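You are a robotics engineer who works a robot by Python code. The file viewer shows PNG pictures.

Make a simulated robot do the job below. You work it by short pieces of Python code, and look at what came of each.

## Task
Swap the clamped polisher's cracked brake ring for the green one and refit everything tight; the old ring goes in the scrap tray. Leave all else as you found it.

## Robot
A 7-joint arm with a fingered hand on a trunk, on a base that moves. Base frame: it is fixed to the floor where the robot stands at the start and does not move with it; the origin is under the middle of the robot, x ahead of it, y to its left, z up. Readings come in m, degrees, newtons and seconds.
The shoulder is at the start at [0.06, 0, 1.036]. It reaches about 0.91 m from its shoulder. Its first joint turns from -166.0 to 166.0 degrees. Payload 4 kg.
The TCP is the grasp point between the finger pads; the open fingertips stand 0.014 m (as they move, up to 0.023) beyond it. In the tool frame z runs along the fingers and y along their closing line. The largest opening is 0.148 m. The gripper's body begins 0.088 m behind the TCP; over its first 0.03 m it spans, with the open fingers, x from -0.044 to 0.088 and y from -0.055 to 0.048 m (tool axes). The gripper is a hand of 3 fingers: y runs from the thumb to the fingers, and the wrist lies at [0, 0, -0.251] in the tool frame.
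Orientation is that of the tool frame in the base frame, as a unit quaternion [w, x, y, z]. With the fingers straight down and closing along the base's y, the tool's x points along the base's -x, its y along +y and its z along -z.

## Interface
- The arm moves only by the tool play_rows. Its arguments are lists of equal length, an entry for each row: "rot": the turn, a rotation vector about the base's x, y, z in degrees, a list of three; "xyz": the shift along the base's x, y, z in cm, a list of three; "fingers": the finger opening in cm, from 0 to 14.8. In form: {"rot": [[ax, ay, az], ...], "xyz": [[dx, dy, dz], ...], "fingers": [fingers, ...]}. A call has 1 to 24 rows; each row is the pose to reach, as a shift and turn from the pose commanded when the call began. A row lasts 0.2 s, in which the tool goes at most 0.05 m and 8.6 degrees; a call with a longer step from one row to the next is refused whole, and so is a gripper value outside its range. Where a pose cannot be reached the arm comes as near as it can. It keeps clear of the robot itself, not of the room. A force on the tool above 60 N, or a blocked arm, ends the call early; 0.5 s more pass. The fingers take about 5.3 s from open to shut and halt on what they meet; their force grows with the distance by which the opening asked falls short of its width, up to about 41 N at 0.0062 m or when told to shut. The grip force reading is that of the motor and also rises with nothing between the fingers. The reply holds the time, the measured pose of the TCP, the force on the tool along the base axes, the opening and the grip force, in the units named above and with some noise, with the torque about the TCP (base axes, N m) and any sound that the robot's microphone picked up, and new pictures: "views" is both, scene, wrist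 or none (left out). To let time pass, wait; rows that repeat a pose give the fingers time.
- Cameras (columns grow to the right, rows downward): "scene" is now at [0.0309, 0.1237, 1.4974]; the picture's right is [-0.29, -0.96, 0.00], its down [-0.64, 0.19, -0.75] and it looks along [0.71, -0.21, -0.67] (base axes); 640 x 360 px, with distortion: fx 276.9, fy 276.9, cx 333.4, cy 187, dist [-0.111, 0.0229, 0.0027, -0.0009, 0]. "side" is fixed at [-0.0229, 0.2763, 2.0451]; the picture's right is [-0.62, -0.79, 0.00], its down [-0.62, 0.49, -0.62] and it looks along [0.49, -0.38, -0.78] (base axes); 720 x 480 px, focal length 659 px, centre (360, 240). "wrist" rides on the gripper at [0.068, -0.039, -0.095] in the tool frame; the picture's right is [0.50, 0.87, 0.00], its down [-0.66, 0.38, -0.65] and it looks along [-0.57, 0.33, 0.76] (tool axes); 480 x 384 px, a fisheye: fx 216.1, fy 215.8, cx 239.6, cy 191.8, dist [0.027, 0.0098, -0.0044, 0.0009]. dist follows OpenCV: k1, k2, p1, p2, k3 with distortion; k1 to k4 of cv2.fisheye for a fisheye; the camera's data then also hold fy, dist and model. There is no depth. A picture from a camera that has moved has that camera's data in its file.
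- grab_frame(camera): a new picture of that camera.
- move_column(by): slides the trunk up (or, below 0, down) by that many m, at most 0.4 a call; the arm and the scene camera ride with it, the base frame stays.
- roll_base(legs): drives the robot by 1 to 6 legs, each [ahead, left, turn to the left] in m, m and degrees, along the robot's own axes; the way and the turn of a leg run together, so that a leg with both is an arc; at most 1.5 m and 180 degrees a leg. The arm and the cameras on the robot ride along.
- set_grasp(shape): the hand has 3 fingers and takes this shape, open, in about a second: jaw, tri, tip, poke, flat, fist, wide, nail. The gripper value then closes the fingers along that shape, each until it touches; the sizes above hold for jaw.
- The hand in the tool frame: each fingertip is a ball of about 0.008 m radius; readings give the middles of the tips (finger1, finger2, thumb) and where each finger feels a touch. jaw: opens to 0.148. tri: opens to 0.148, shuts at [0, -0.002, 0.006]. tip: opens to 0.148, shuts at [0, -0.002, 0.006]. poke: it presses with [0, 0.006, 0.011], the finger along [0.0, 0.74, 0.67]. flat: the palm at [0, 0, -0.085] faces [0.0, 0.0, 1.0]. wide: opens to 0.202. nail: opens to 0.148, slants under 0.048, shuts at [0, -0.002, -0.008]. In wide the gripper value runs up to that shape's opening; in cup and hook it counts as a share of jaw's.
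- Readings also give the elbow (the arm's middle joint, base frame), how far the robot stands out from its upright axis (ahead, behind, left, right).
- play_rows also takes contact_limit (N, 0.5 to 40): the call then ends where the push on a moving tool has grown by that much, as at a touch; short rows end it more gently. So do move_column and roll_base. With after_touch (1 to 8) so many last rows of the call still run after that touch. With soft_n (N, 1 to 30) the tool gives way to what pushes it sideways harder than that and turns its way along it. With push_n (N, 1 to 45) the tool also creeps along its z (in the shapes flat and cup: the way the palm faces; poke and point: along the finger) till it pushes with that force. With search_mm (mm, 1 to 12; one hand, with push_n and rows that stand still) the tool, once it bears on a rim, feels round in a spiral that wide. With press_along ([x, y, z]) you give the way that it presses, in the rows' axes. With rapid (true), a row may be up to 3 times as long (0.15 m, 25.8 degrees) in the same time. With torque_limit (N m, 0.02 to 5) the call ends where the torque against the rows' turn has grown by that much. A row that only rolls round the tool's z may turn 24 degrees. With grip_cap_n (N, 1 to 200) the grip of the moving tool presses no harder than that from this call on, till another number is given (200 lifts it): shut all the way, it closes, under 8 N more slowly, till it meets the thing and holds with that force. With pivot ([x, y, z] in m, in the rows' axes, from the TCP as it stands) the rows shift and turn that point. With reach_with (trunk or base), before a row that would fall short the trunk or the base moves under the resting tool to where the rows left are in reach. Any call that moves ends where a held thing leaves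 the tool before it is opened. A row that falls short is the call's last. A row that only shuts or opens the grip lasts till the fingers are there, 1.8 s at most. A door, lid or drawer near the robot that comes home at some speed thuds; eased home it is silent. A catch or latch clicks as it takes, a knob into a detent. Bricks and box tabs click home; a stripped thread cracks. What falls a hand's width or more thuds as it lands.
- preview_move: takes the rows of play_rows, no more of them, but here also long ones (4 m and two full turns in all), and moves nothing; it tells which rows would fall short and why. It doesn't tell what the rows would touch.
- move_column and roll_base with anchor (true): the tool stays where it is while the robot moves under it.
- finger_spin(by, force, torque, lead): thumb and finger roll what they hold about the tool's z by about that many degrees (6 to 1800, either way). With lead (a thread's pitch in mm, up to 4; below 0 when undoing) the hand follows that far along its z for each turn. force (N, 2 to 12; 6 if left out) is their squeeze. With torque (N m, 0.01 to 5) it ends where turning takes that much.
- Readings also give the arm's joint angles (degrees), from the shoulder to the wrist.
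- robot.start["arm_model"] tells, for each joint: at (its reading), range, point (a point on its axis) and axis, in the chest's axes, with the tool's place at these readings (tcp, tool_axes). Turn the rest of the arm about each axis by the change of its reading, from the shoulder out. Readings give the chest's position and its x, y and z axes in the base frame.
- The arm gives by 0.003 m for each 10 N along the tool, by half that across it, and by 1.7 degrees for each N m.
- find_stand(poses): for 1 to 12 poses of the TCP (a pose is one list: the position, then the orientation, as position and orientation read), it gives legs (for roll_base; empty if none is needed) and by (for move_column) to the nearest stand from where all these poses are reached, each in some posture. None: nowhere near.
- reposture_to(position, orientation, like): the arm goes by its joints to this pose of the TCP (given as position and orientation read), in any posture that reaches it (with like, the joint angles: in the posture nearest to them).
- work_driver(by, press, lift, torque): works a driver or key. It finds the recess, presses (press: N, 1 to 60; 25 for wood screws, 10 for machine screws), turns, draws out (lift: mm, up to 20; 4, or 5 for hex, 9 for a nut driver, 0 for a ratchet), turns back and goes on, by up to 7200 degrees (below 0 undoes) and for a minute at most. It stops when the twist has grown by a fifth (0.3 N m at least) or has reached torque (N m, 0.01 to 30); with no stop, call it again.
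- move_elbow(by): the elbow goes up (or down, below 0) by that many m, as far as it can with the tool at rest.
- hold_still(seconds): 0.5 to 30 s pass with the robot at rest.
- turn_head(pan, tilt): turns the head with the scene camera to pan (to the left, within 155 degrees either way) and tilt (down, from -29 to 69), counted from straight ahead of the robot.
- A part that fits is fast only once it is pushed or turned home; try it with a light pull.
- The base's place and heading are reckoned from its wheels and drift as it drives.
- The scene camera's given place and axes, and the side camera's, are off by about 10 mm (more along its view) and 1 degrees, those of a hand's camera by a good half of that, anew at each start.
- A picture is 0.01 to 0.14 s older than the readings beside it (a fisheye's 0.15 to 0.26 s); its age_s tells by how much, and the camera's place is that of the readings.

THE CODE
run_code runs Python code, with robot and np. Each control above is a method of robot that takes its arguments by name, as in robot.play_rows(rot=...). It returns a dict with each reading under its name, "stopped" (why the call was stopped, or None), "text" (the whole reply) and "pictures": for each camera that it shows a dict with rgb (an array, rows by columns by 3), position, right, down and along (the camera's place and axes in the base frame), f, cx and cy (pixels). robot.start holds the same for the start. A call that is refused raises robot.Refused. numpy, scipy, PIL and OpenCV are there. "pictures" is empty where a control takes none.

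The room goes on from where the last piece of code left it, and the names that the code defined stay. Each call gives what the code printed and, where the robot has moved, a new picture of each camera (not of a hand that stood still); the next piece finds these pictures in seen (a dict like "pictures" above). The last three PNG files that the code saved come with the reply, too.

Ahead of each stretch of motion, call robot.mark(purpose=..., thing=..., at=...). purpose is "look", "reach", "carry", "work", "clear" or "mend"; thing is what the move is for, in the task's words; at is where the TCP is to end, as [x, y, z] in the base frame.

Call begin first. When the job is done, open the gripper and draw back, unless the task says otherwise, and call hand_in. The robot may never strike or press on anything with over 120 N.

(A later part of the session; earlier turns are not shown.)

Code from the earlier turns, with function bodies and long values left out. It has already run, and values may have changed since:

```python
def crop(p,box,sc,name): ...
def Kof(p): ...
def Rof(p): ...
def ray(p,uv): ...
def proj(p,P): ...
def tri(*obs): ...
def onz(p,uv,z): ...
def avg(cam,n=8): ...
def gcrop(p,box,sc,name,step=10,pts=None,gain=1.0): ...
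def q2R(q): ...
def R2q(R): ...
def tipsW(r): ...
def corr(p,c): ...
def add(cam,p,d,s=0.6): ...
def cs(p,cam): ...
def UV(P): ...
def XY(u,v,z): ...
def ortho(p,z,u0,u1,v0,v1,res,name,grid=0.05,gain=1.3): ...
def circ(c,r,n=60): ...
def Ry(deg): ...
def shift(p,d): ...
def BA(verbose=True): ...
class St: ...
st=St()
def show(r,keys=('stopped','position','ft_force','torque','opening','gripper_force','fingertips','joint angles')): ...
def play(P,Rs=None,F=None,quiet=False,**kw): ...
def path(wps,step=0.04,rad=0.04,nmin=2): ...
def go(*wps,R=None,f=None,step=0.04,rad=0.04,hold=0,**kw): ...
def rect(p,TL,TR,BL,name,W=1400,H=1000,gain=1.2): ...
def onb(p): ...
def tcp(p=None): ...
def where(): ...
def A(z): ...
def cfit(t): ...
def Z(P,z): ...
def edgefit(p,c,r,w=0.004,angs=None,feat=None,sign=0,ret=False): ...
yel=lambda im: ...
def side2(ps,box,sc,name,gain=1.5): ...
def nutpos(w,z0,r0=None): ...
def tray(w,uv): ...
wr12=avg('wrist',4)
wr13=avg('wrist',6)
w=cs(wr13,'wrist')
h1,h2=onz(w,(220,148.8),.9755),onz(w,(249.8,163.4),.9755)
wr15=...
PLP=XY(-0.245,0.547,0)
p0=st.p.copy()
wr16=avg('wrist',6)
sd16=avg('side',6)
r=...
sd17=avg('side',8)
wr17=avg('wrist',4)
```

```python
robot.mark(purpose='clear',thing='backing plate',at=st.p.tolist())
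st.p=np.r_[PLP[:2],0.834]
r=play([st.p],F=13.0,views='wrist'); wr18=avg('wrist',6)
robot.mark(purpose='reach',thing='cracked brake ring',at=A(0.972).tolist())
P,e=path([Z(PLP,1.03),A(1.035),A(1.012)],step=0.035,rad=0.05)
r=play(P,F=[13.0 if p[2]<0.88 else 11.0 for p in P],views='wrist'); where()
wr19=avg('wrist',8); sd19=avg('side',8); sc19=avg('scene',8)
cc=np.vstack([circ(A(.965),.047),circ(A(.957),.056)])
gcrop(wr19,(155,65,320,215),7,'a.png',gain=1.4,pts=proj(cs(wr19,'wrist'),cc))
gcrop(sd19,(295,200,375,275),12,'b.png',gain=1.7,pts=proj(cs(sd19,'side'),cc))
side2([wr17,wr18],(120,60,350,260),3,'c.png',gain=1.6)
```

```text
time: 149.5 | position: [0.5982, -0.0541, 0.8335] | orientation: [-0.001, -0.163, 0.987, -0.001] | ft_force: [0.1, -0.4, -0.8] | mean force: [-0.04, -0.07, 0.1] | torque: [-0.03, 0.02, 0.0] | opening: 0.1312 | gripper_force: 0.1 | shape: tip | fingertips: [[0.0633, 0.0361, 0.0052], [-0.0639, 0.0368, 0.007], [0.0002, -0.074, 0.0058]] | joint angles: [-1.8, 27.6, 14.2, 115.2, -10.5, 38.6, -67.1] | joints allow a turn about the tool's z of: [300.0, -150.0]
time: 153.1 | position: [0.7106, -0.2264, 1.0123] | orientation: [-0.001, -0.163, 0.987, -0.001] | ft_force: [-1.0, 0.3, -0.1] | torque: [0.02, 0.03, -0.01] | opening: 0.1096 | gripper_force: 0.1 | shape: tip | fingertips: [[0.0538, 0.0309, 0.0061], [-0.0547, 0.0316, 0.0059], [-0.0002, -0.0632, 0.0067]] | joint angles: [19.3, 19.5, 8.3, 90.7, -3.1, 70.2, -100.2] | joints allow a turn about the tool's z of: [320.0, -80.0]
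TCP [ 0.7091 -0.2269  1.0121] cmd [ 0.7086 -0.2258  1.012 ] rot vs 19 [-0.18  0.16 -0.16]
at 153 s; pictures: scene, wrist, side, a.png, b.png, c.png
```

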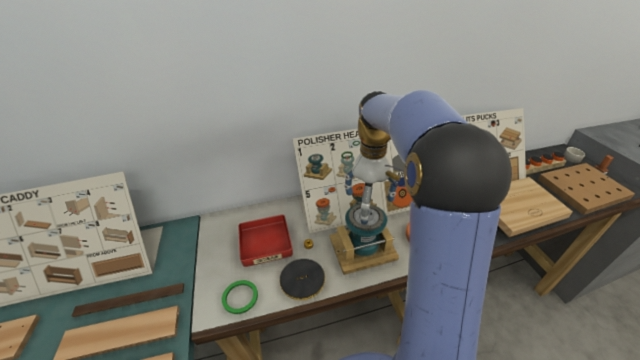

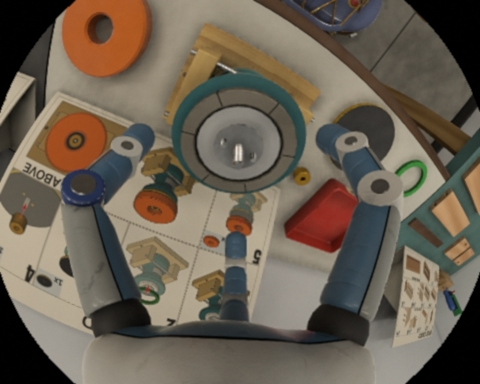

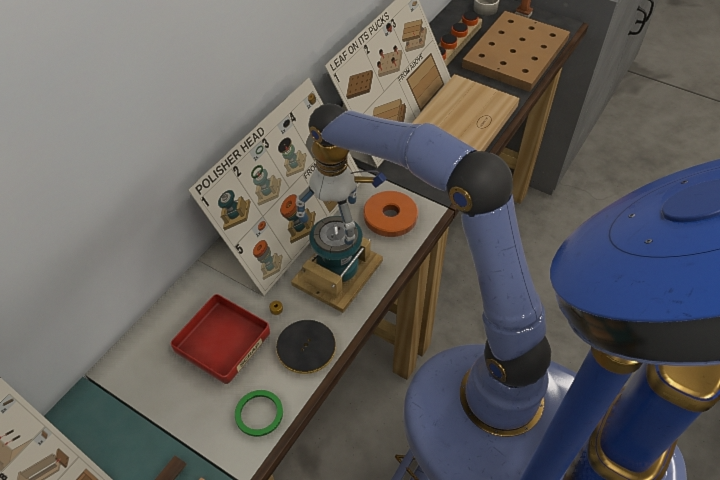

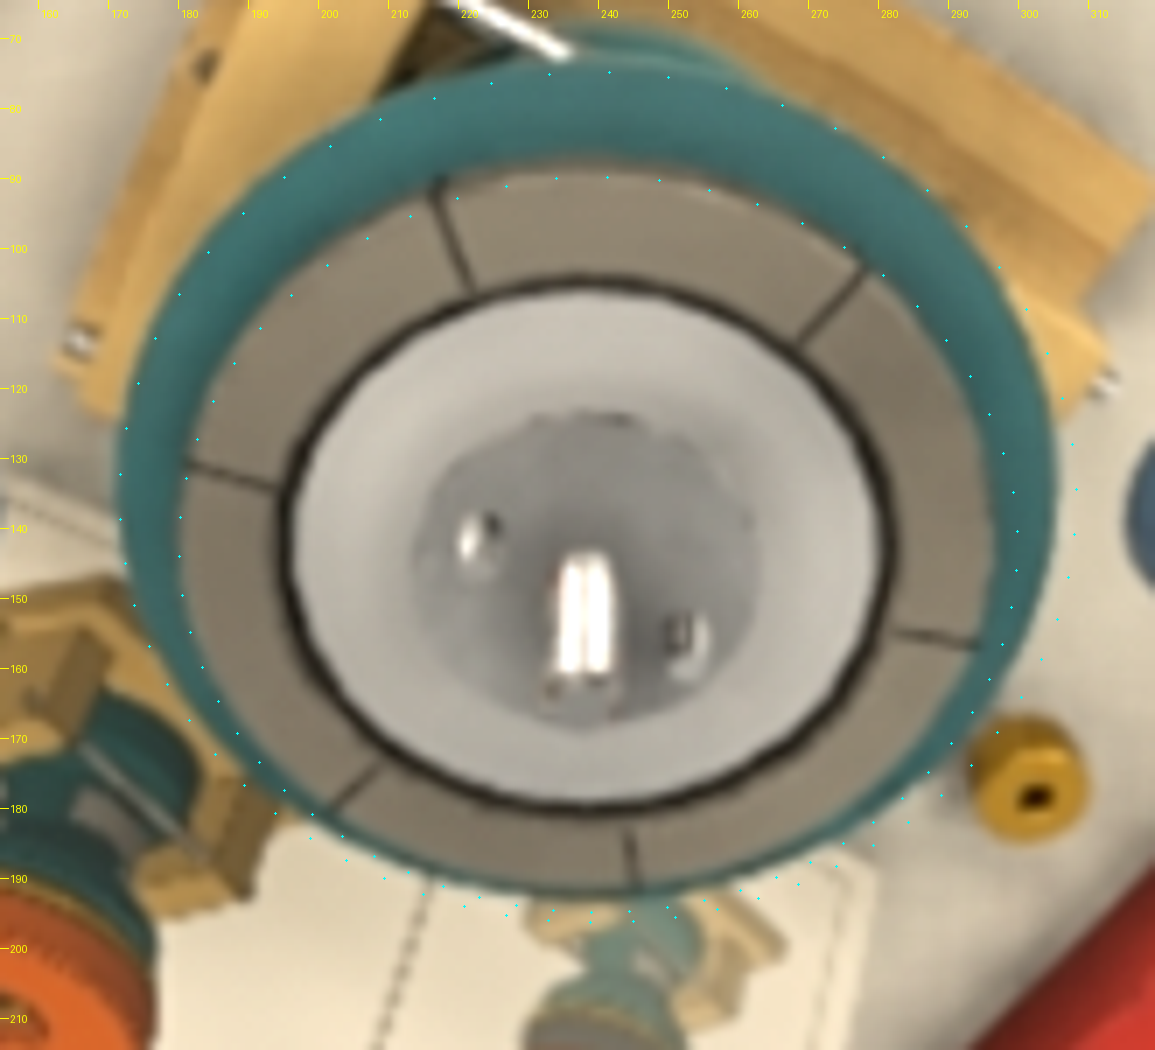

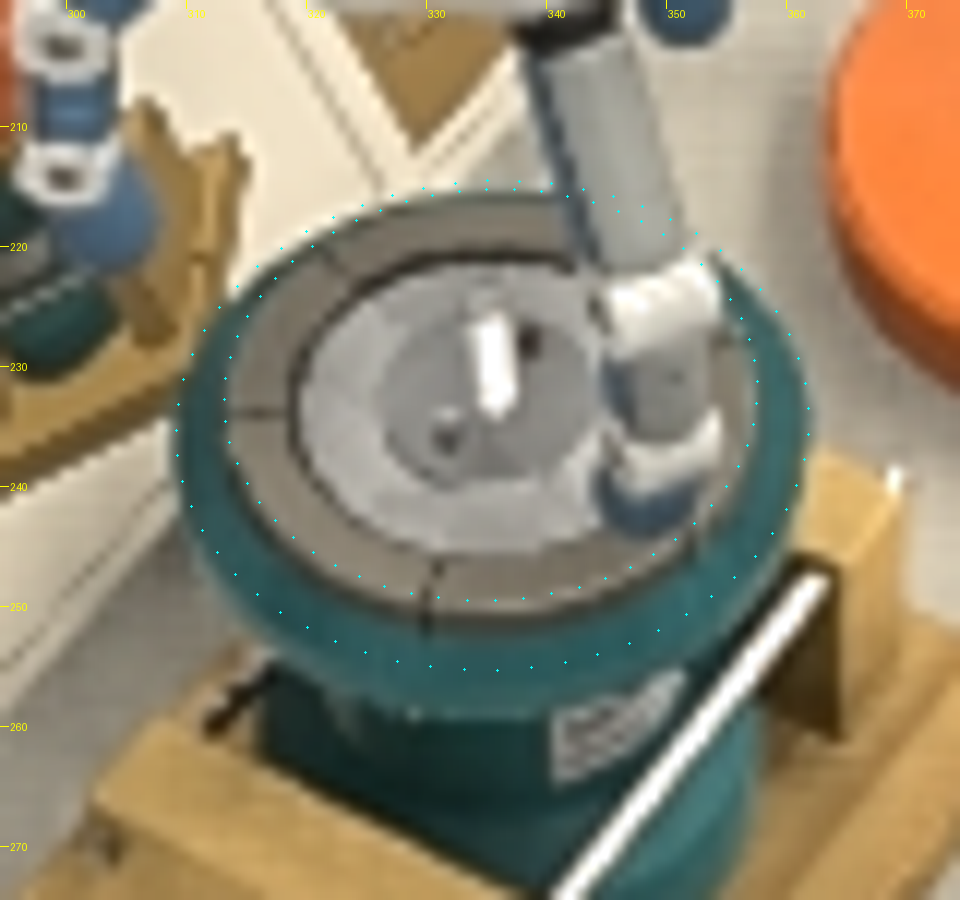

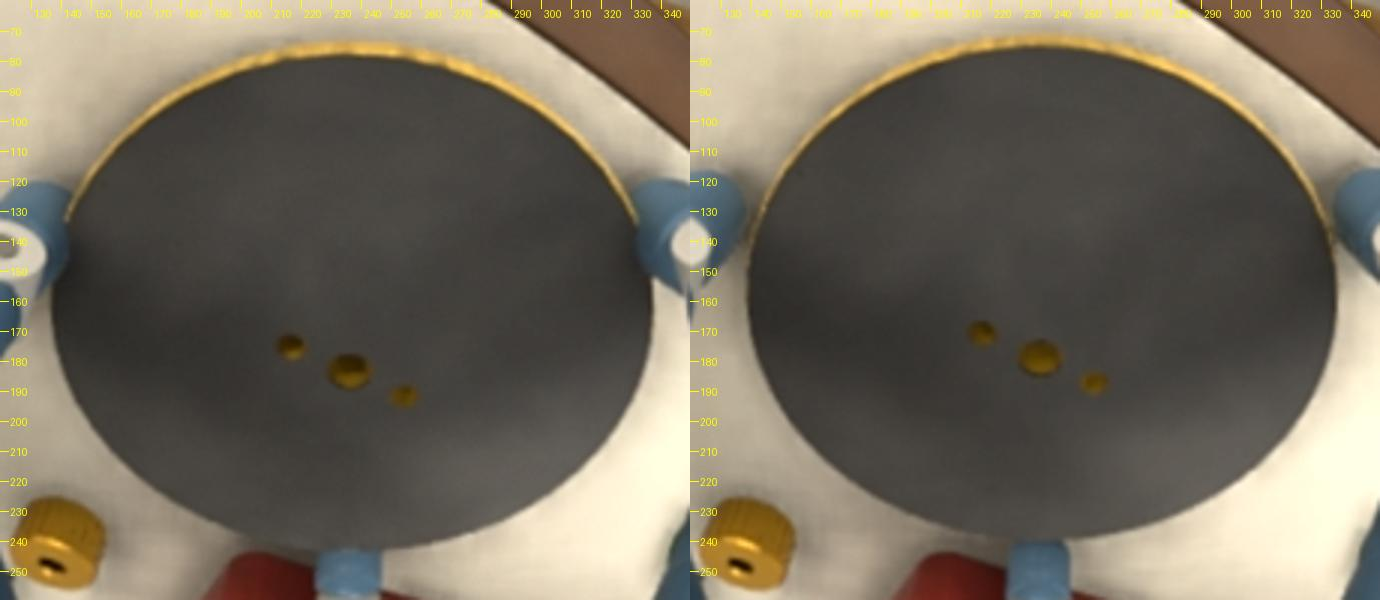

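```python
red=lambda im: im[...,0]-im[...,2]
for z in (.960,.963,.966):
    print(z,'ring',edgefit(cs(wr19,'wrist'),A(z),.047,feat=red,sign=-1),edgefit(cs(sd19,'side'),A(z),.047,feat=red,sign=-1),'collar',edgefit(cs(wr19,'wrist'),A(z),.034,w=.003,sign=-1))
st.R=tcp()[1]
r=play([A(z) for z in (1.005,0.992,0.982,0.978)],[Ry(19)]*4,F=10.0,views='wrist')
r=play([A(z) for z in np.arange(0.976,0.965,-0.002)],contact_limit=3,views='wrist'); where()
wr20=avg('wrist',6)
gcrop(wr20,(135,65,340,245),6,'a.png',gain=1.4)
```

```text
0.96 ring (array([ 0.7093, -0.2271,  0.0471]), 81, 90) (array([ 0.7067, -0.2245,  0.0477]), 55, 90) collar (array([ 0.7095, -0.227 ,  0.0332]), 90, 90)
0.963 ring (array([ 0.7082, -0.2282,  0.0462]), 77, 90) (array([ 0.7058, -0.2239,  0.0472]), 60, 90) collar (array([ 0.7085, -0.2279,  0.0327]), 72, 90)
0.966 ring (array([ 0.7074, -0.2292,  0.0453]), 50, 90) (array([ 0.7055, -0.2238,  0.0469]), 36, 90) collar (array([ 0.7086, -0.226 ,  0.0351]), 32, 90)
time: 154.3 | position: [0.7105, -0.2251, 0.9787] | orientation: [-0.001, -0.163, 0.987, -0.001] | ft_force: [-0.5, -0.3, -0.1] | torque: [0.0, 0.03, -0.01] | opening: 0.099 | gripper_force: 0.1 | shape: tip | fingertips: [[0.0494, 0.029, 0.0058], [-0.0491, 0.0293, 0.0056], [-0.0004, -0.0577, 0.0058]] | joint angles: [19.2, 21.3, 8.2, 94.5, -3.4, 64.7, -99.8] | joints allow a turn about the tool's z of: [320.0, -80.0]
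time: 156.4 | position: [0.7094, -0.226, 0.9672] | orientation: [-0.001, -0.163, 0.987, -0.001] | ft_force: [0.8, 1.2, 1.1] | torque: [-0.02, 0.02, -0.01] | opening: 0.1006 | gripper_force: 0.1 | shape: tip | fingertips: [[0.0496, 0.0285, 0.0057], [-0.05, 0.0291, 0.005], [-0.0004, -0.0577, 0.0058]] | touch: [[0.05, 0.029, 0.0141], -, -] | joint angles: [19.2, 21.9, 8.2, 95.4, -3.5, 63.2, -99.7] | joints allow a turn about the tool's z of: [320.0, -80.0] | stopped in row 6: the force on the tool changed by as much as was asked; the commanded pose now lies on the row's line, as far along as the tool got
TCP [ 0.7105 -0.2255  0.9679] cmd [ 0.7094 -0.226   0.9672] rot vs 19 [-0.16  0.13 -0.2 ]
at 156 s; pictures: scene, wrist, side, a.png
```

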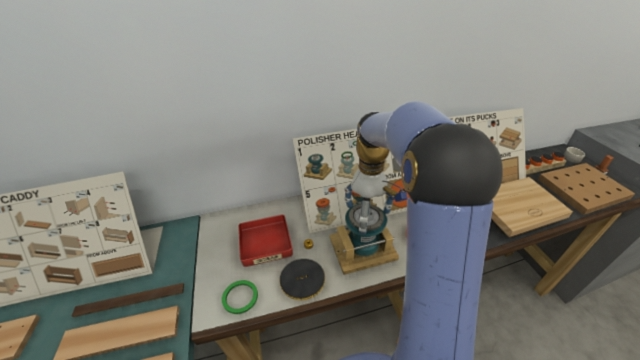

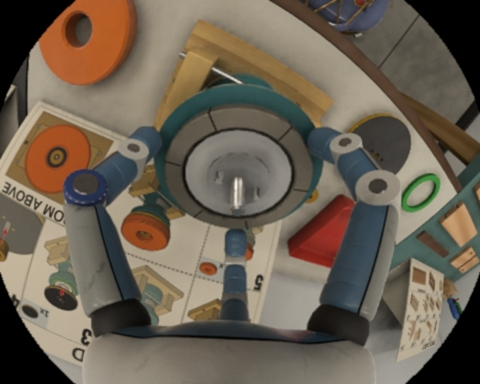

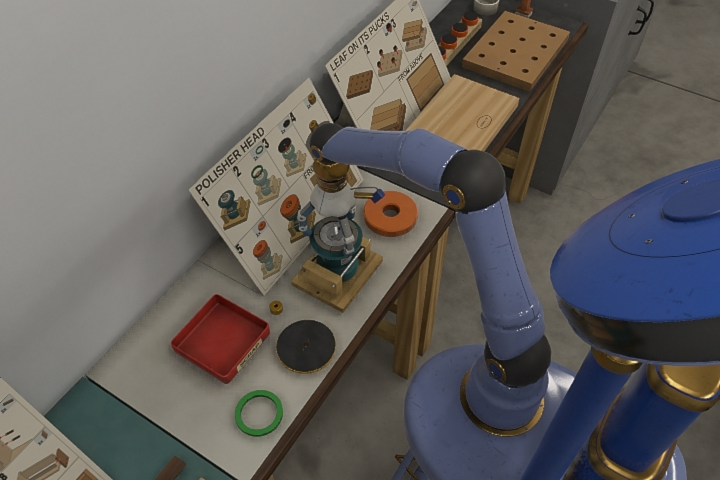

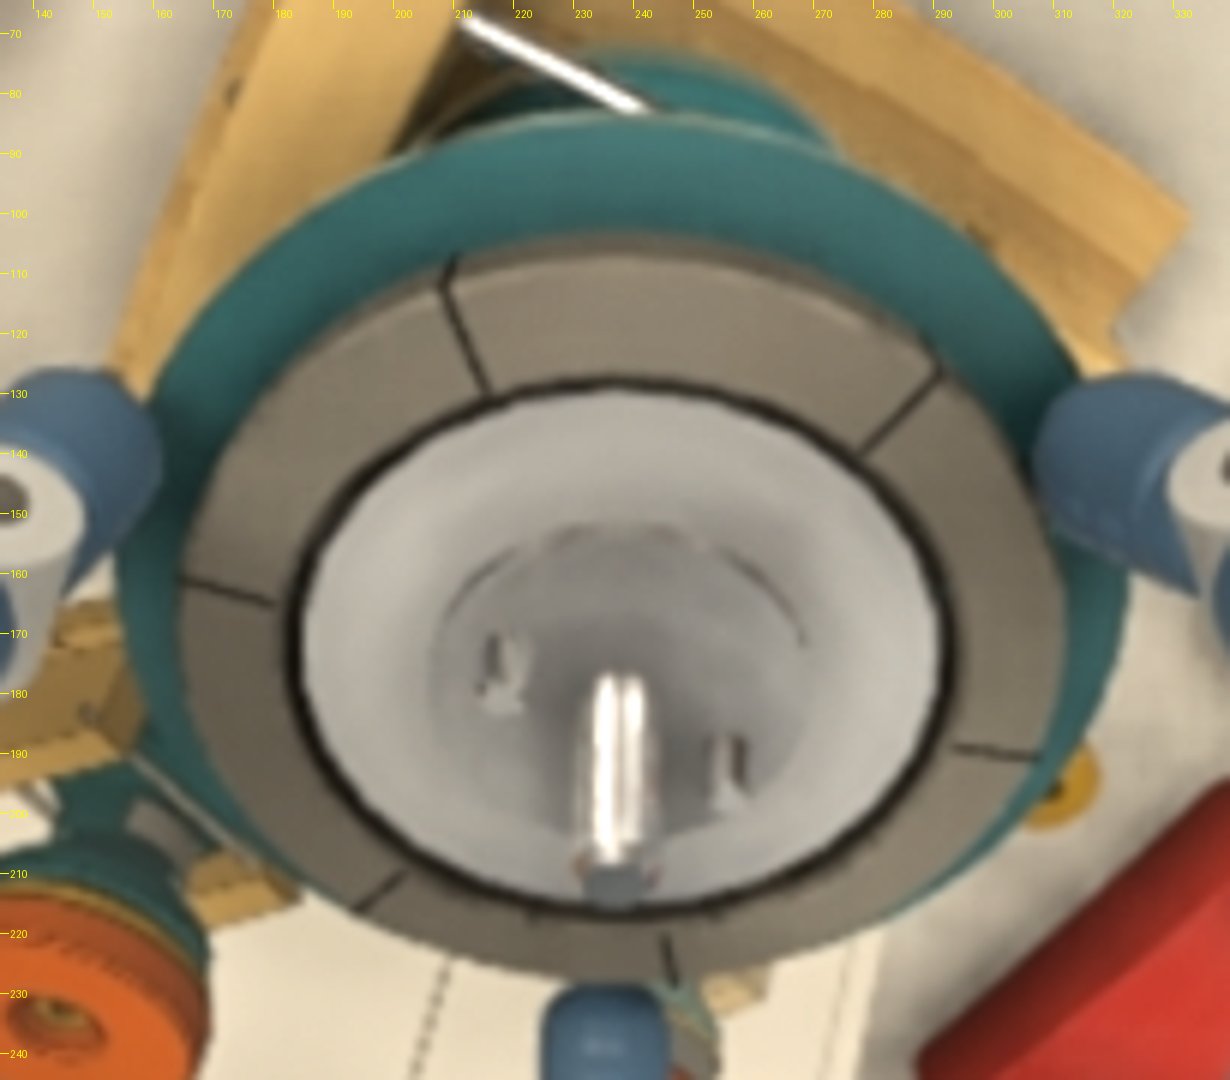

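```python
r=play([st.p+[-.0008,0,.0006]]*2,F=0,grip_cap_n=15,views='wrist'); ring_grip=where(); rg_ring=r
print(cfit(r['fingertips']),r.get('touch'))
wr21=avg('wrist',6)
TR=XY(-0.164,0.705,0)
robot.mark(purpose='carry',thing='cracked brake ring',at=Z(TR,0.838).tolist())
p0=st.p.copy()
if 0.08<r['opening']<0.096:
    r=play([p0+[0,0,d] for d in (.002,.005,.010,.015,.020)],contact_limit=12,views='wrist'); where()
wr22=avg('wrist',6)
side2([wr21,wr22],(135,65,340,245),3.4,'a.png',gain=1.4)
```

```text
time: 157.3 | position: [0.71, -0.2248, 0.9688] | orientation: [0.0, -0.163, 0.987, -0.001] | ft_force: [1.2, 1.1, 1.4] | torque: [0.01, -0.01, -0.04] | opening: 0.0945 | gripper_force: 0.0 | shape: tip | fingertips: [[0.0491, 0.0281, 0.0055], [-0.0473, 0.0268, 0.0063], [0.0001, -0.0528, 0.0056]] | touch: [[0.0481, 0.0278, 0.013], [-0.0467, 0.0294, 0.0135], [0.0001, -0.0503, 0.0103]] | joint angles: [19.2, 21.6, 8.2, 95.8, -3.5, 62.9, -99.7] | joints allow a turn about the tool's z of: [320.0, -80.0]
TCP [ 0.7081 -0.2252  0.9677] cmd [ 0.7086 -0.226   0.9678] rot vs 19 [-0.16  0.08 -0.09]
(array([0.0012, 0.0018]), 0.0546) [[0.0481, 0.0278, 0.013], [-0.0467, 0.0294, 0.0135], [0.0001, -0.0503, 0.0103]]
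time: 158.7 | position: [0.7098, -0.225, 0.9876] | orientation: [0.0, -0.163, 0.987, -0.001] | ft_force: [0.2, -0.3, 0.2] | torque: [-0.01, 0.0, -0.01] | opening: 0.0866 | gripper_force: 14.6 | shape: tip | fingertips: [[0.0471, 0.0275, 0.0062], [-0.0448, 0.0253, 0.0061], [-0.0006, -0.0504, 0.0056]] | touch: [[0.0421, 0.0258, 0.0059], [-0.0399, 0.0242, 0.0061], [0.0013, -0.0455, 0.0058]] | joint angles: [19.2, 20.5, 8.3, 93.7, -3.3, 66.1, -99.8] | joints allow a turn about the tool's z of: [320.0, -80.0]
TCP [ 0.7081 -0.2253  0.9878] cmd [ 0.7086 -0.226   0.9878] rot vs 19 [-0.08 -0.02 -0.28]
at 159 s; pictures: scene, wrist, side, a.png
```

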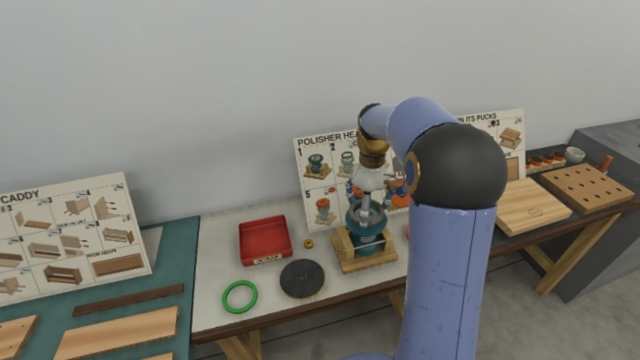

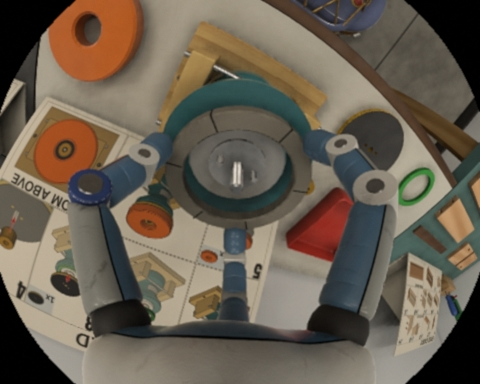

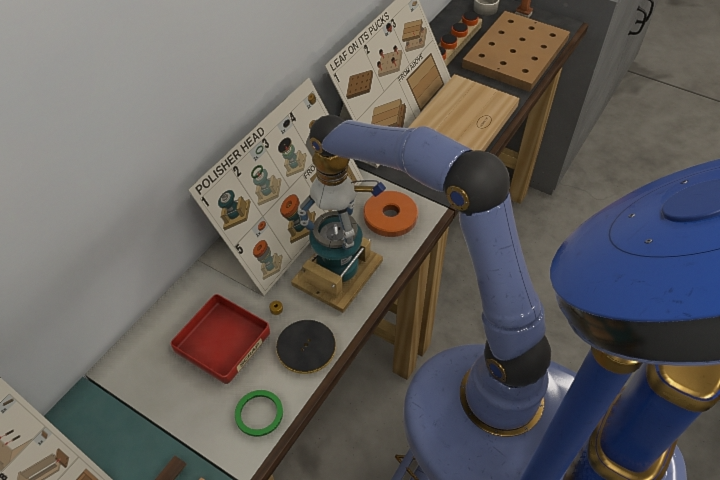

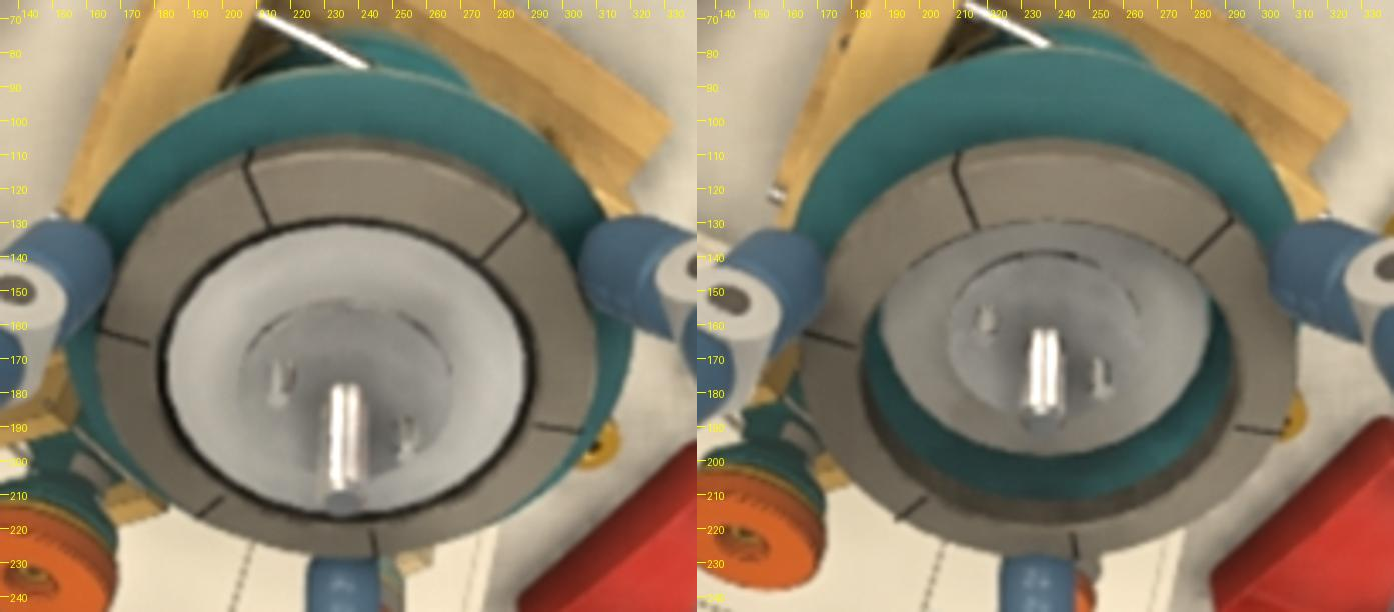

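```python
ortho(cs(sd19,'side'),0.849,-0.0,-0.32,0.47,0.82,0.0004,'a.png',grid=0.02)
ortho(cs(wr22,'wrist'),0.849,-0.0,-0.32,0.47,0.82,0.0004,'b.png',grid=0.02)
ortho(cs(wr12,'wrist'),0.849,-0.0,-0.32,0.47,0.82,0.0004,'c.png',grid=0.02)
```

```text
at 159 s; pictures: a.png, b.png, c.png
```

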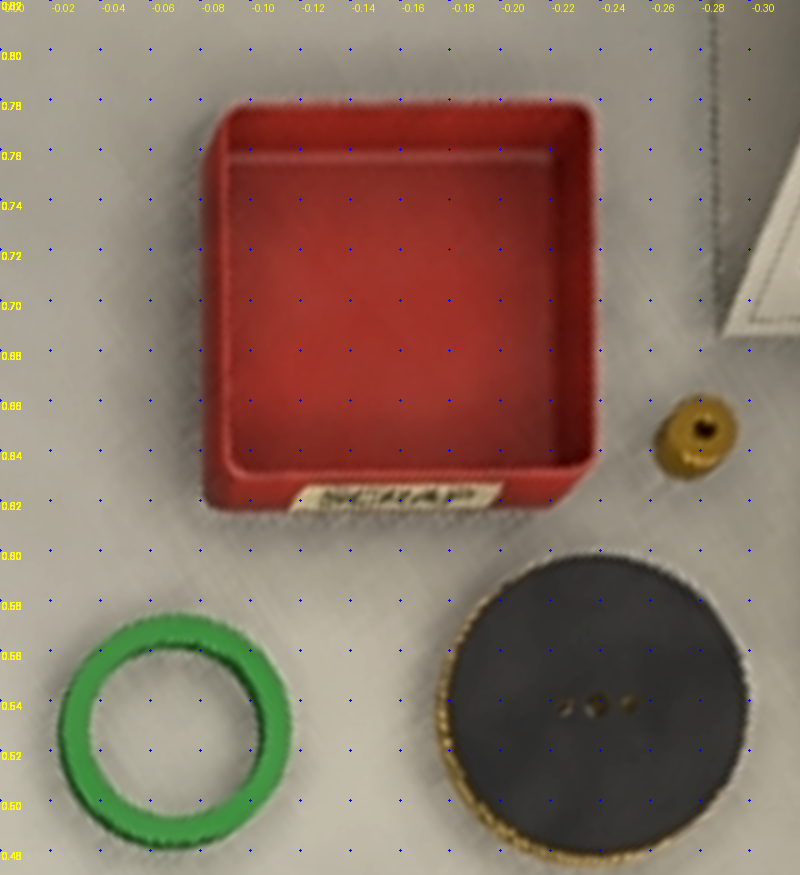

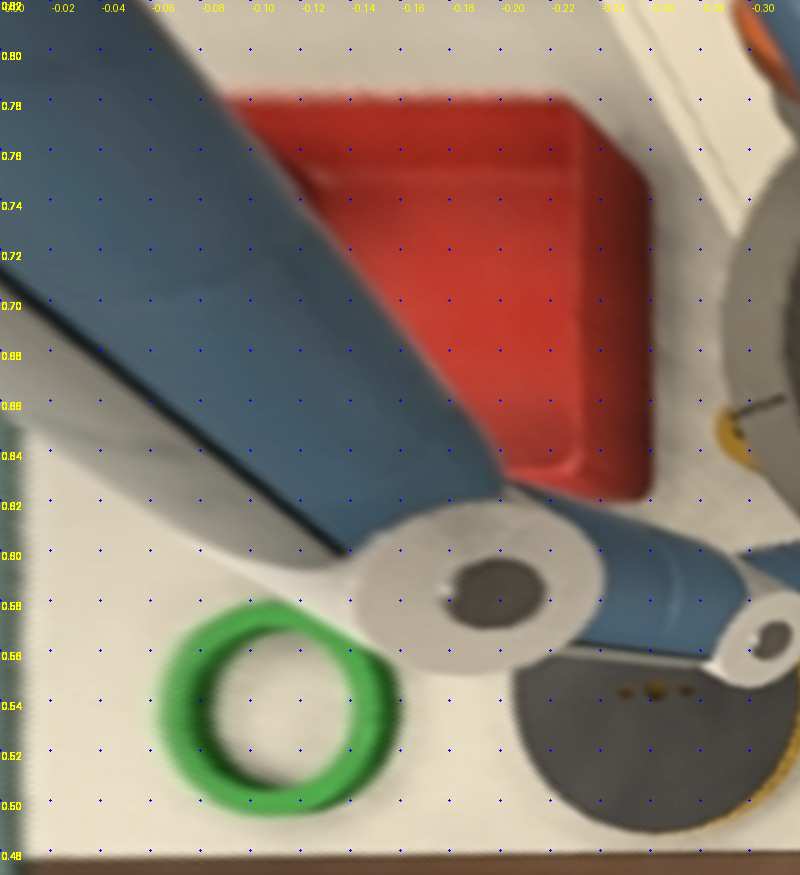

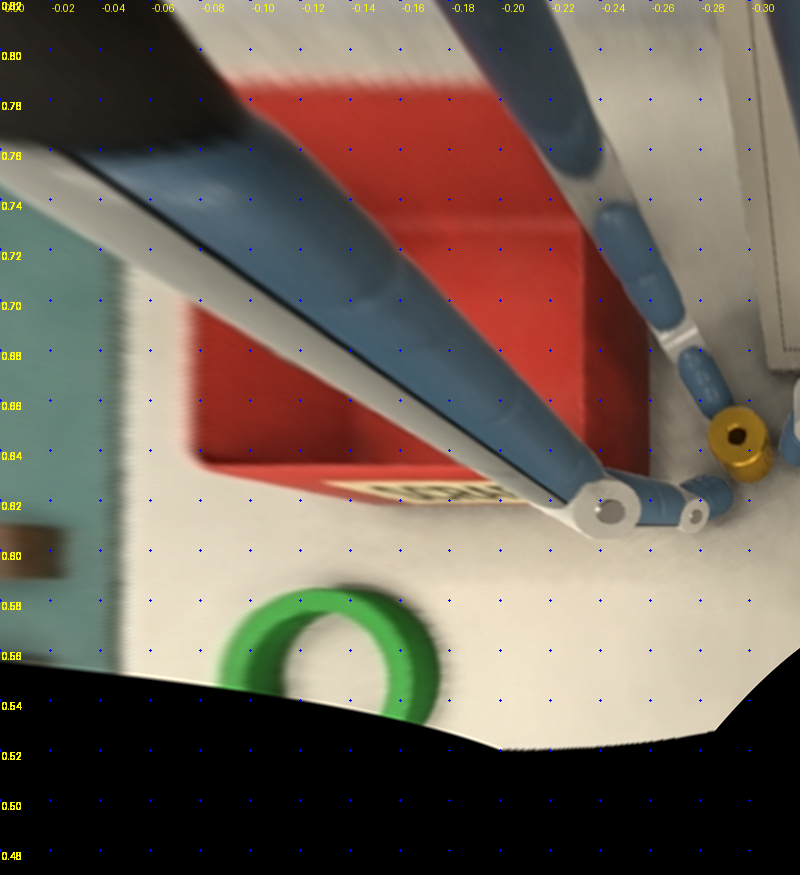

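```python
TR=XY(-0.153,0.704,0)
robot.mark(purpose='carry',thing='cracked brake ring',at=Z(TR,0.838).tolist())
r=go(A(1.045),Z(TR,1.0),Z(TR,0.875),step=0.035,rad=0.04,views='wrist')
if not r['stopped']:
    r=play([Z(TR,z) for z in (0.87,0.865,0.86,0.855,0.85,0.846,0.843,0.841,0.839,0.837,0.835,0.833)],contact_limit=3,views='wrist'); where()
```

```text
time: 162.7 | position: [0.716, 0.0843, 0.8765] | orientation: [-0.001, -0.163, 0.987, -0.001] | ft_force: [-0.1, -0.3, -0.5] | torque: [0.0, 0.02, -0.02] | opening: 0.0866 | gripper_force: 14.8 | shape: tip | fingertips: [[0.0477, 0.0262, 0.0062], [-0.0451, 0.0259, 0.0062], [-0.0006, -0.0504, 0.0056]] | touch: [[0.0418, 0.0249, 0.0061], [-0.0398, 0.024, 0.0061], [0.0004, -0.0443, 0.0068]] | joint angles: [-11.9, 50.0, 12.9, 64.8, -10.8, 66.5, -65.1] | joints allow a turn about the tool's z of: [270.0, -120.0]
time: 165.6 | position: [0.716, 0.085, 0.8381] | orientation: [-0.001, -0.163, 0.987, 0.0] | ft_force: [-0.3, -1.5, 0.4] | torque: [0.01, 0.0, 0.01] | opening: 0.0861 | gripper_force: 14.4 | shape: tip | fingertips: [[0.0477, 0.0262, 0.0062], [-0.0451, 0.0259, 0.0062], [-0.0006, -0.0504, 0.0056]] | touch: [[0.0417, 0.0249, 0.0061], [-0.0407, 0.024, 0.0066], [0.0007, -0.0448, 0.0065]] | joint angles: [-11.9, 52.6, 12.6, 66.8, -11.3, 61.9, -64.7] | joints allow a turn about the tool's z of: [270.0, -120.0] | stopped in row 12: the force on the tool changed by as much as was asked; the commanded pose now lies on the row's line, as far along as the tool got
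TCP [0.7164 0.084  0.8394] cmd [0.716  0.085  0.8381] rot vs 19 [-0.04  0.03 -0.33]
at 166 s; pictures: scene, wrist, side
```

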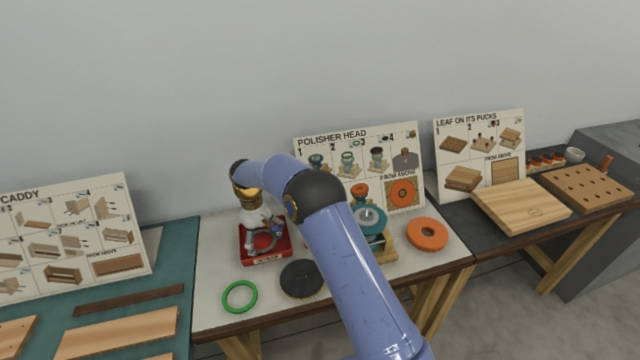

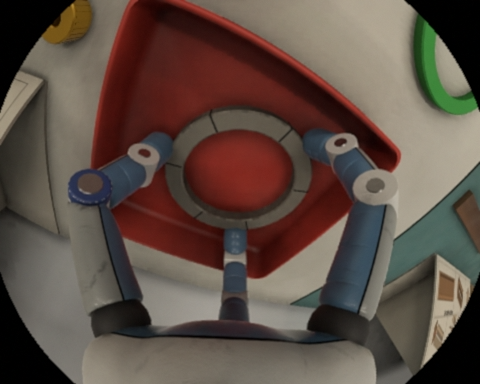

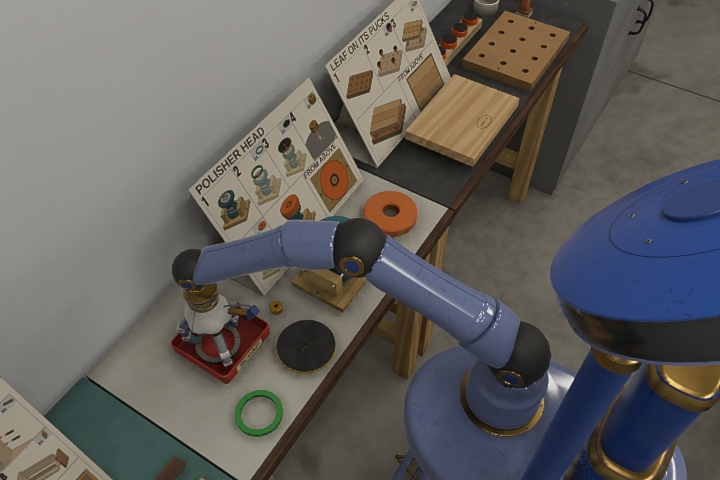

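```python
grn=lambda im: 2*im[...,1]-im[...,0]-im[...,2]
G=np.array([0.5335,0.1008,0.823])
print(edgefit(cs(sd19,'side'),G,.047,w=.006,feat=grn,sign=-1),edgefit(cs(sc19,'scene'),G,.047,w=.006,feat=grn,sign=-1))
robot.mark(purpose='clear',thing='cracked brake ring',at=st.p.tolist())
st.p=np.r_[TR[:2],0.8385]
r=play([st.p+[0,0,.001]],F=10.0,views='wrist')
robot.mark(purpose='reach',thing='green brake ring',at=Z(G,0.835).tolist())
P,e=path([Z(TR,0.905),Z(G,0.905),Z(G,0.858)],step=0.03,rad=0.03)
r=play(P,F=[10.0 if i<4 else 10.8 for i in range(len(P))],views='wrist'); where()
wr23=avg('wrist',6)
for z in (.825,.827,.829): print(z,edgefit(cs(wr23,'wrist'),Z(G,z),.047,w=.006,feat=grn,sign=-1,angs=np.arange(-60,160,3)))
gcrop(wr23,(135,65,340,245),5,'a.png',gain=1.2,pts=proj(cs(wr23,'wrist'),circ(Z(G,.827),.047)))
```

```text
(array([0.534 , 0.1008, 0.047 ]), 72, 90) (array([0.5337, 0.1009, 0.0469]), 47, 90)
time: 166.3 | position: [0.7161, 0.0849, 0.84] | orientation: [-0.001, -0.163, 0.987, -0.001] | ft_force: [0.3, -0.4, 0.6] | torque: [0.0, 0.01, -0.02] | opening: 0.0915 | gripper_force: 0.2 | shape: tip | fingertips: [[0.0478, 0.0276, 0.006], [-0.0463, 0.0266, 0.0058], [0.0, -0.0518, 0.0058]] | touch: [[0.0423, 0.0241, 0.0065], [-0.0384, 0.0258, 0.006], [0.0, -0.0449, 0.0056]] | joint angles: [-11.9, 52.6, 12.6, 66.6, -11.3, 62.1, -64.7] | joints allow a turn about the tool's z of: [270.0, -120.0]
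time: 169.5 | position: [0.5338, 0.1019, 0.8577] | orientation: [0.0, -0.162, 0.987, -0.001] | ft_force: [-0.5, 0.6, 0.0] | torque: [0.01, -0.01, 0.0] | opening: 0.1055 | gripper_force: 0.0 | shape: tip | fingertips: [[0.0533, 0.0305, 0.0064], [-0.0545, 0.0316, 0.0066], [-0.0001, -0.0614, 0.0056]] | joint angles: [-22.4, 32.7, 15.3, 100.9, -11.2, 47.8, -46.8] | joints allow a turn about the tool's z of: [270.0, -160.0]
TCP [0.5347 0.1007 0.8584] cmd [0.5335 0.1008 0.858 ] rot vs 19 [ 0.03 -0.18 -0.26]
0.825 (array([0.5367, 0.1011, 0.0473]), 74, 74)
0.827 (array([0.5359, 0.1002, 0.0466]), 74, 74)
0.829 (array([0.535 , 0.0993, 0.0459]), 74, 74)
at 170 s; pictures: scene, wrist, side, a.png
```

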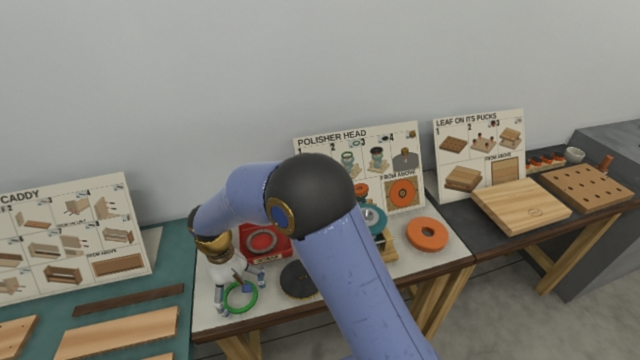

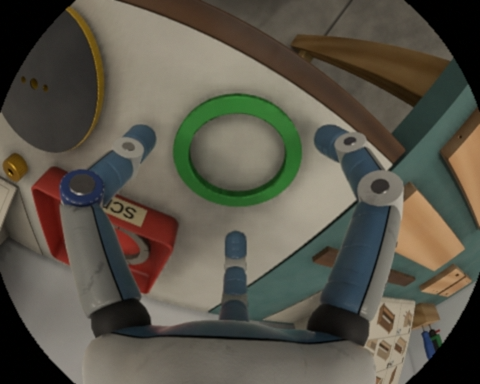

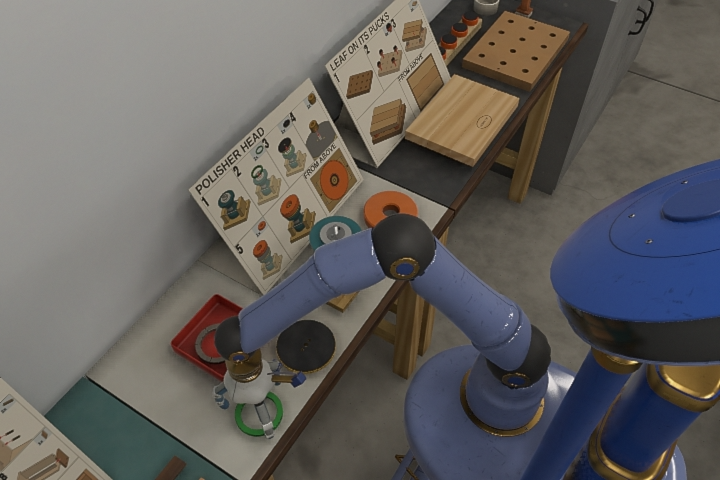

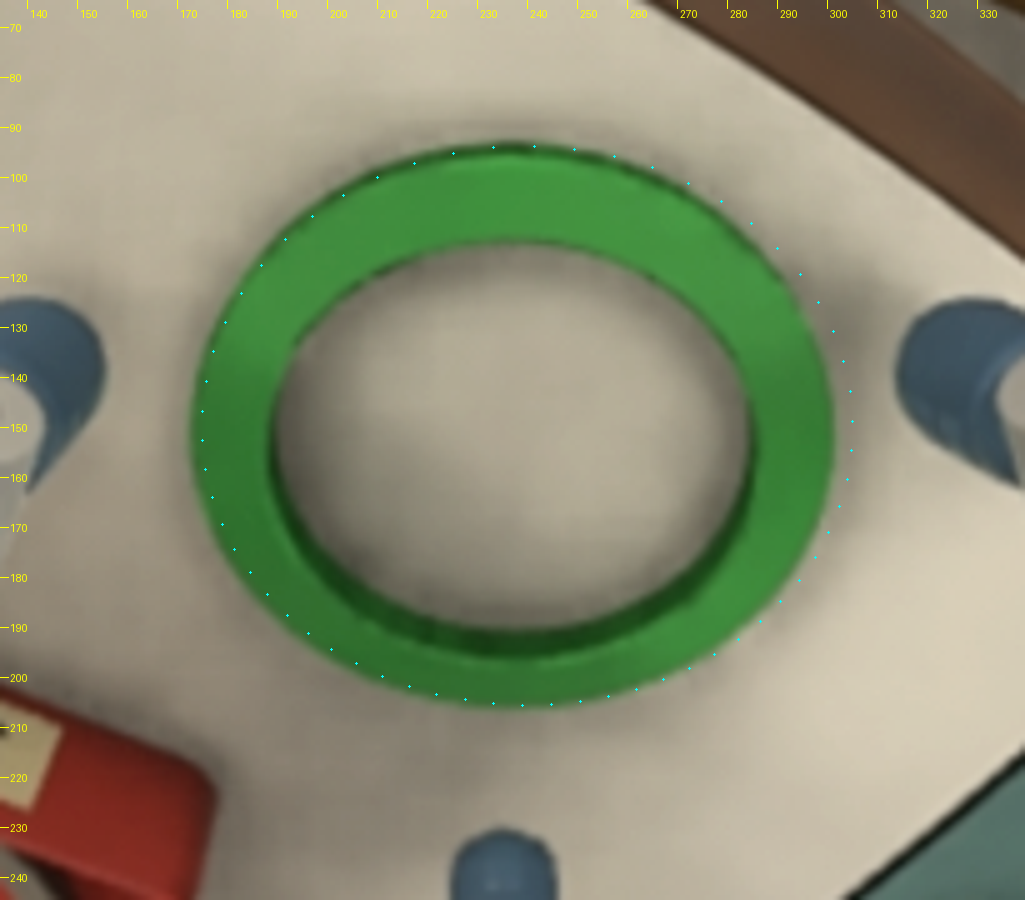

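```python
G2=st.p+[.0012,0,0]
r=play([Z(G2,z) for z in (0.853,0.848,0.843,0.839,0.837,0.8355,0.8345)],F=10.2,contact_limit=3,views='wrist'); where()
if r['stopped'] or r.get('touch'): tgt=st.p+[0,0,.001]
else: tgt=st.p
r=play([tgt]*3,F=0,grip_cap_n=15,views='wrist'); where(); print(cfit(r['fingertips']))
wr24=avg('wrist',6)
side2([wr22,wr24],(135,65,340,245),3.4,'a.png',gain=1.4)
```

```text
time: 171.4 | position: [0.5348, 0.1033, 0.8364] | orientation: [0.0, -0.164, 0.986, 0.0] | ft_force: [0.2, 0.2, 0.7] | torque: [0.05, 0.03, 0.02] | opening: 0.1016 | gripper_force: 0.0 | shape: tip | fingertips: [[0.0514, 0.0299, 0.0061], [-0.0507, 0.0303, 0.0067], [0.0002, -0.0588, 0.0061]] | touch: [[0.0526, 0.0311, 0.0147], -, -] | joint angles: [-22.8, 35.2, 14.8, 101.4, -12.0, 44.9, -46.3] | joints allow a turn about the tool's z of: [270.0, -160.0]
TCP [0.535  0.1009 0.8352] cmd [0.5347 0.1008 0.8345] rot vs 19 [ 0.01 -0.04 -0.28]
time: 172.5 | position: [0.5348, 0.1019, 0.8364] | orientation: [0.001, -0.164, 0.986, 0.001] | ft_force: [0.6, -0.4, -0.3] | mean force: [-0.2, -0.28, 0.1] | torque: [-0.04, 0.0, 0.04] | opening: 0.0898 | gripper_force: 9.7 | shape: tip | fingertips: [[0.0459, 0.0257, 0.0064], [-0.0451, 0.0259, 0.0059], [0.0, -0.0519, 0.006]] | touch: [[0.0411, 0.0221, 0.007], [-0.0389, 0.0228, 0.0068], [-0.0006, -0.0461, 0.007]] | joint angles: [-22.8, 35.2, 14.7, 101.4, -12.0, 45.0, -46.3] | joints allow a turn about the tool's z of: [270.0, -160.0]
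TCP [0.5347 0.1024 0.8357] cmd [0.5347 0.1008 0.8355] rot vs 19 [ 0.03 -0.05 -0.3 ]
(array([0.0003, 0.0003]), 0.0522)
at 172 s; pictures: scene, wrist, side, a.png
```

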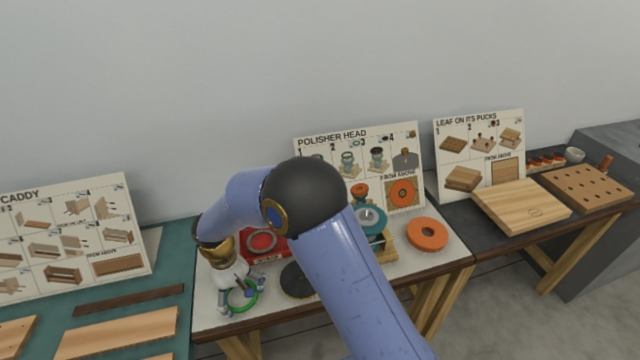

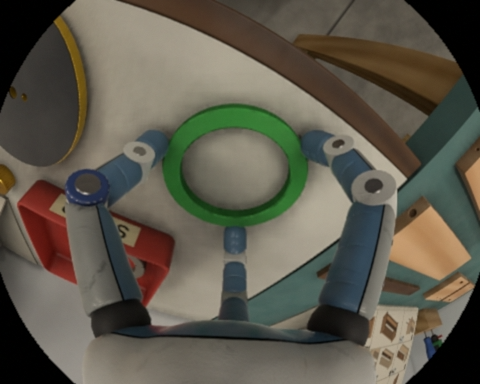

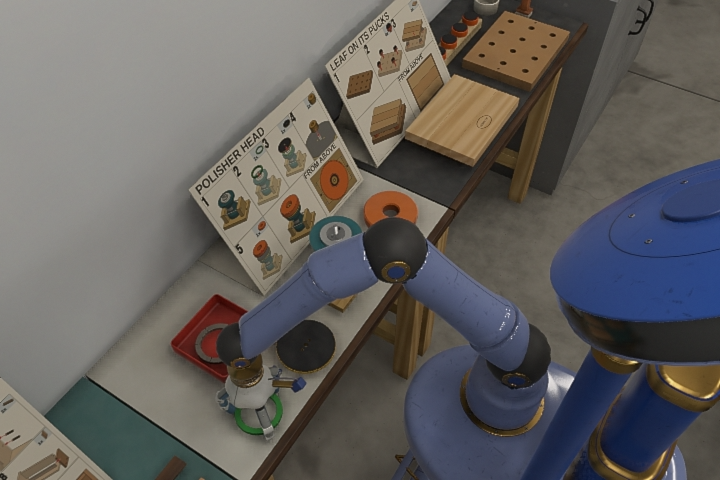

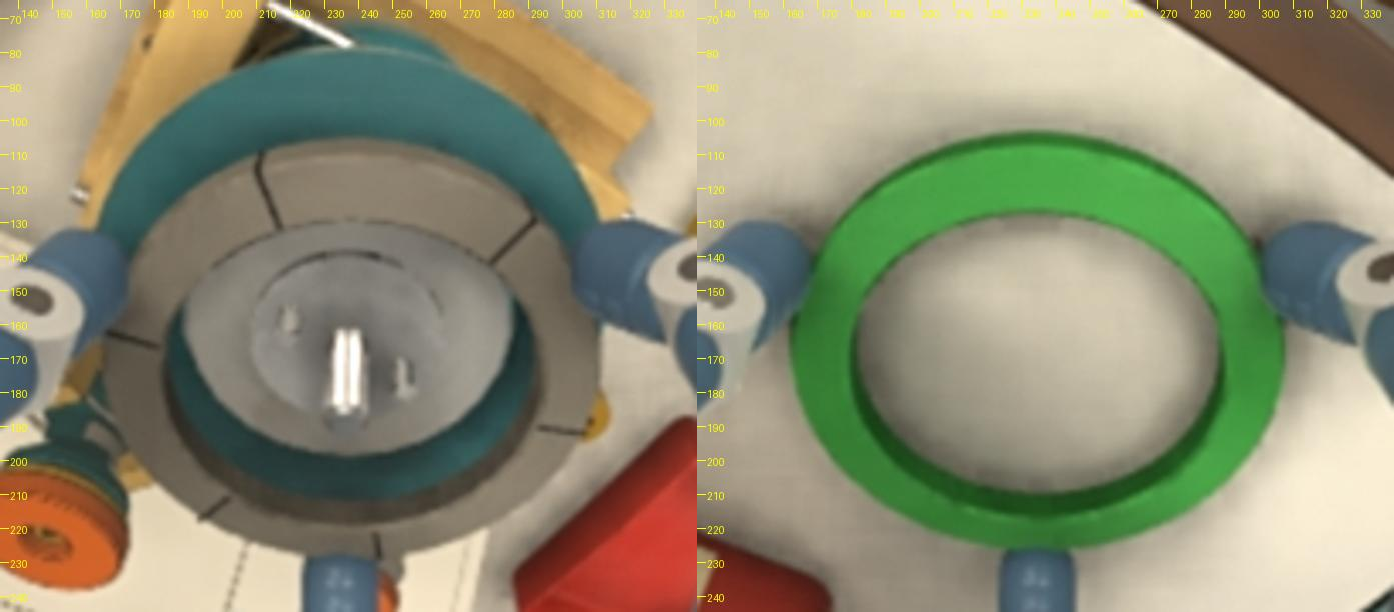

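```python
robot.mark(purpose='carry',thing='green brake ring',at=A(0.969).tolist())
r=go(Z(G2,0.92),XY(-0.34,0.585,1.04),A(1.04),A(0.989),step=0.036,rad=0.04,views='wrist'); where()
wr25=avg('wrist',6)
side2([wr22,wr25],(135,65,340,245),3.4,'a.png',gain=1.4)
```

```text
time: 176.8 | position: [0.7093, -0.2252, 0.9889] | orientation: [0.0, -0.164, 0.986, 0.0] | ft_force: [0.8, -0.5, -0.1] | torque: [0.03, -0.01, 0.02] | opening: 0.0851 | gripper_force: 14.8 | shape: tip | fingertips: [[0.0445, 0.0253, 0.0063], [-0.0427, 0.024, 0.0057], [0.0004, -0.0512, 0.0057]] | touch: [[0.0397, 0.0219, 0.0071], [-0.0389, 0.0223, 0.0082], [0.0001, -0.0468, 0.0076]] | joint angles: [17.2, 20.4, 5.6, 93.7, -2.1, 66.0, -100.9] | joints allow a turn about the tool's z of: [320.0, -80.0]
TCP [ 0.7093 -0.2256  0.9893] cmd [ 0.7086 -0.2258  0.989 ] rot vs 19 [-0.01 -0.12 -0.29]
at 177 s; pictures: scene, wrist, side, a.png
```

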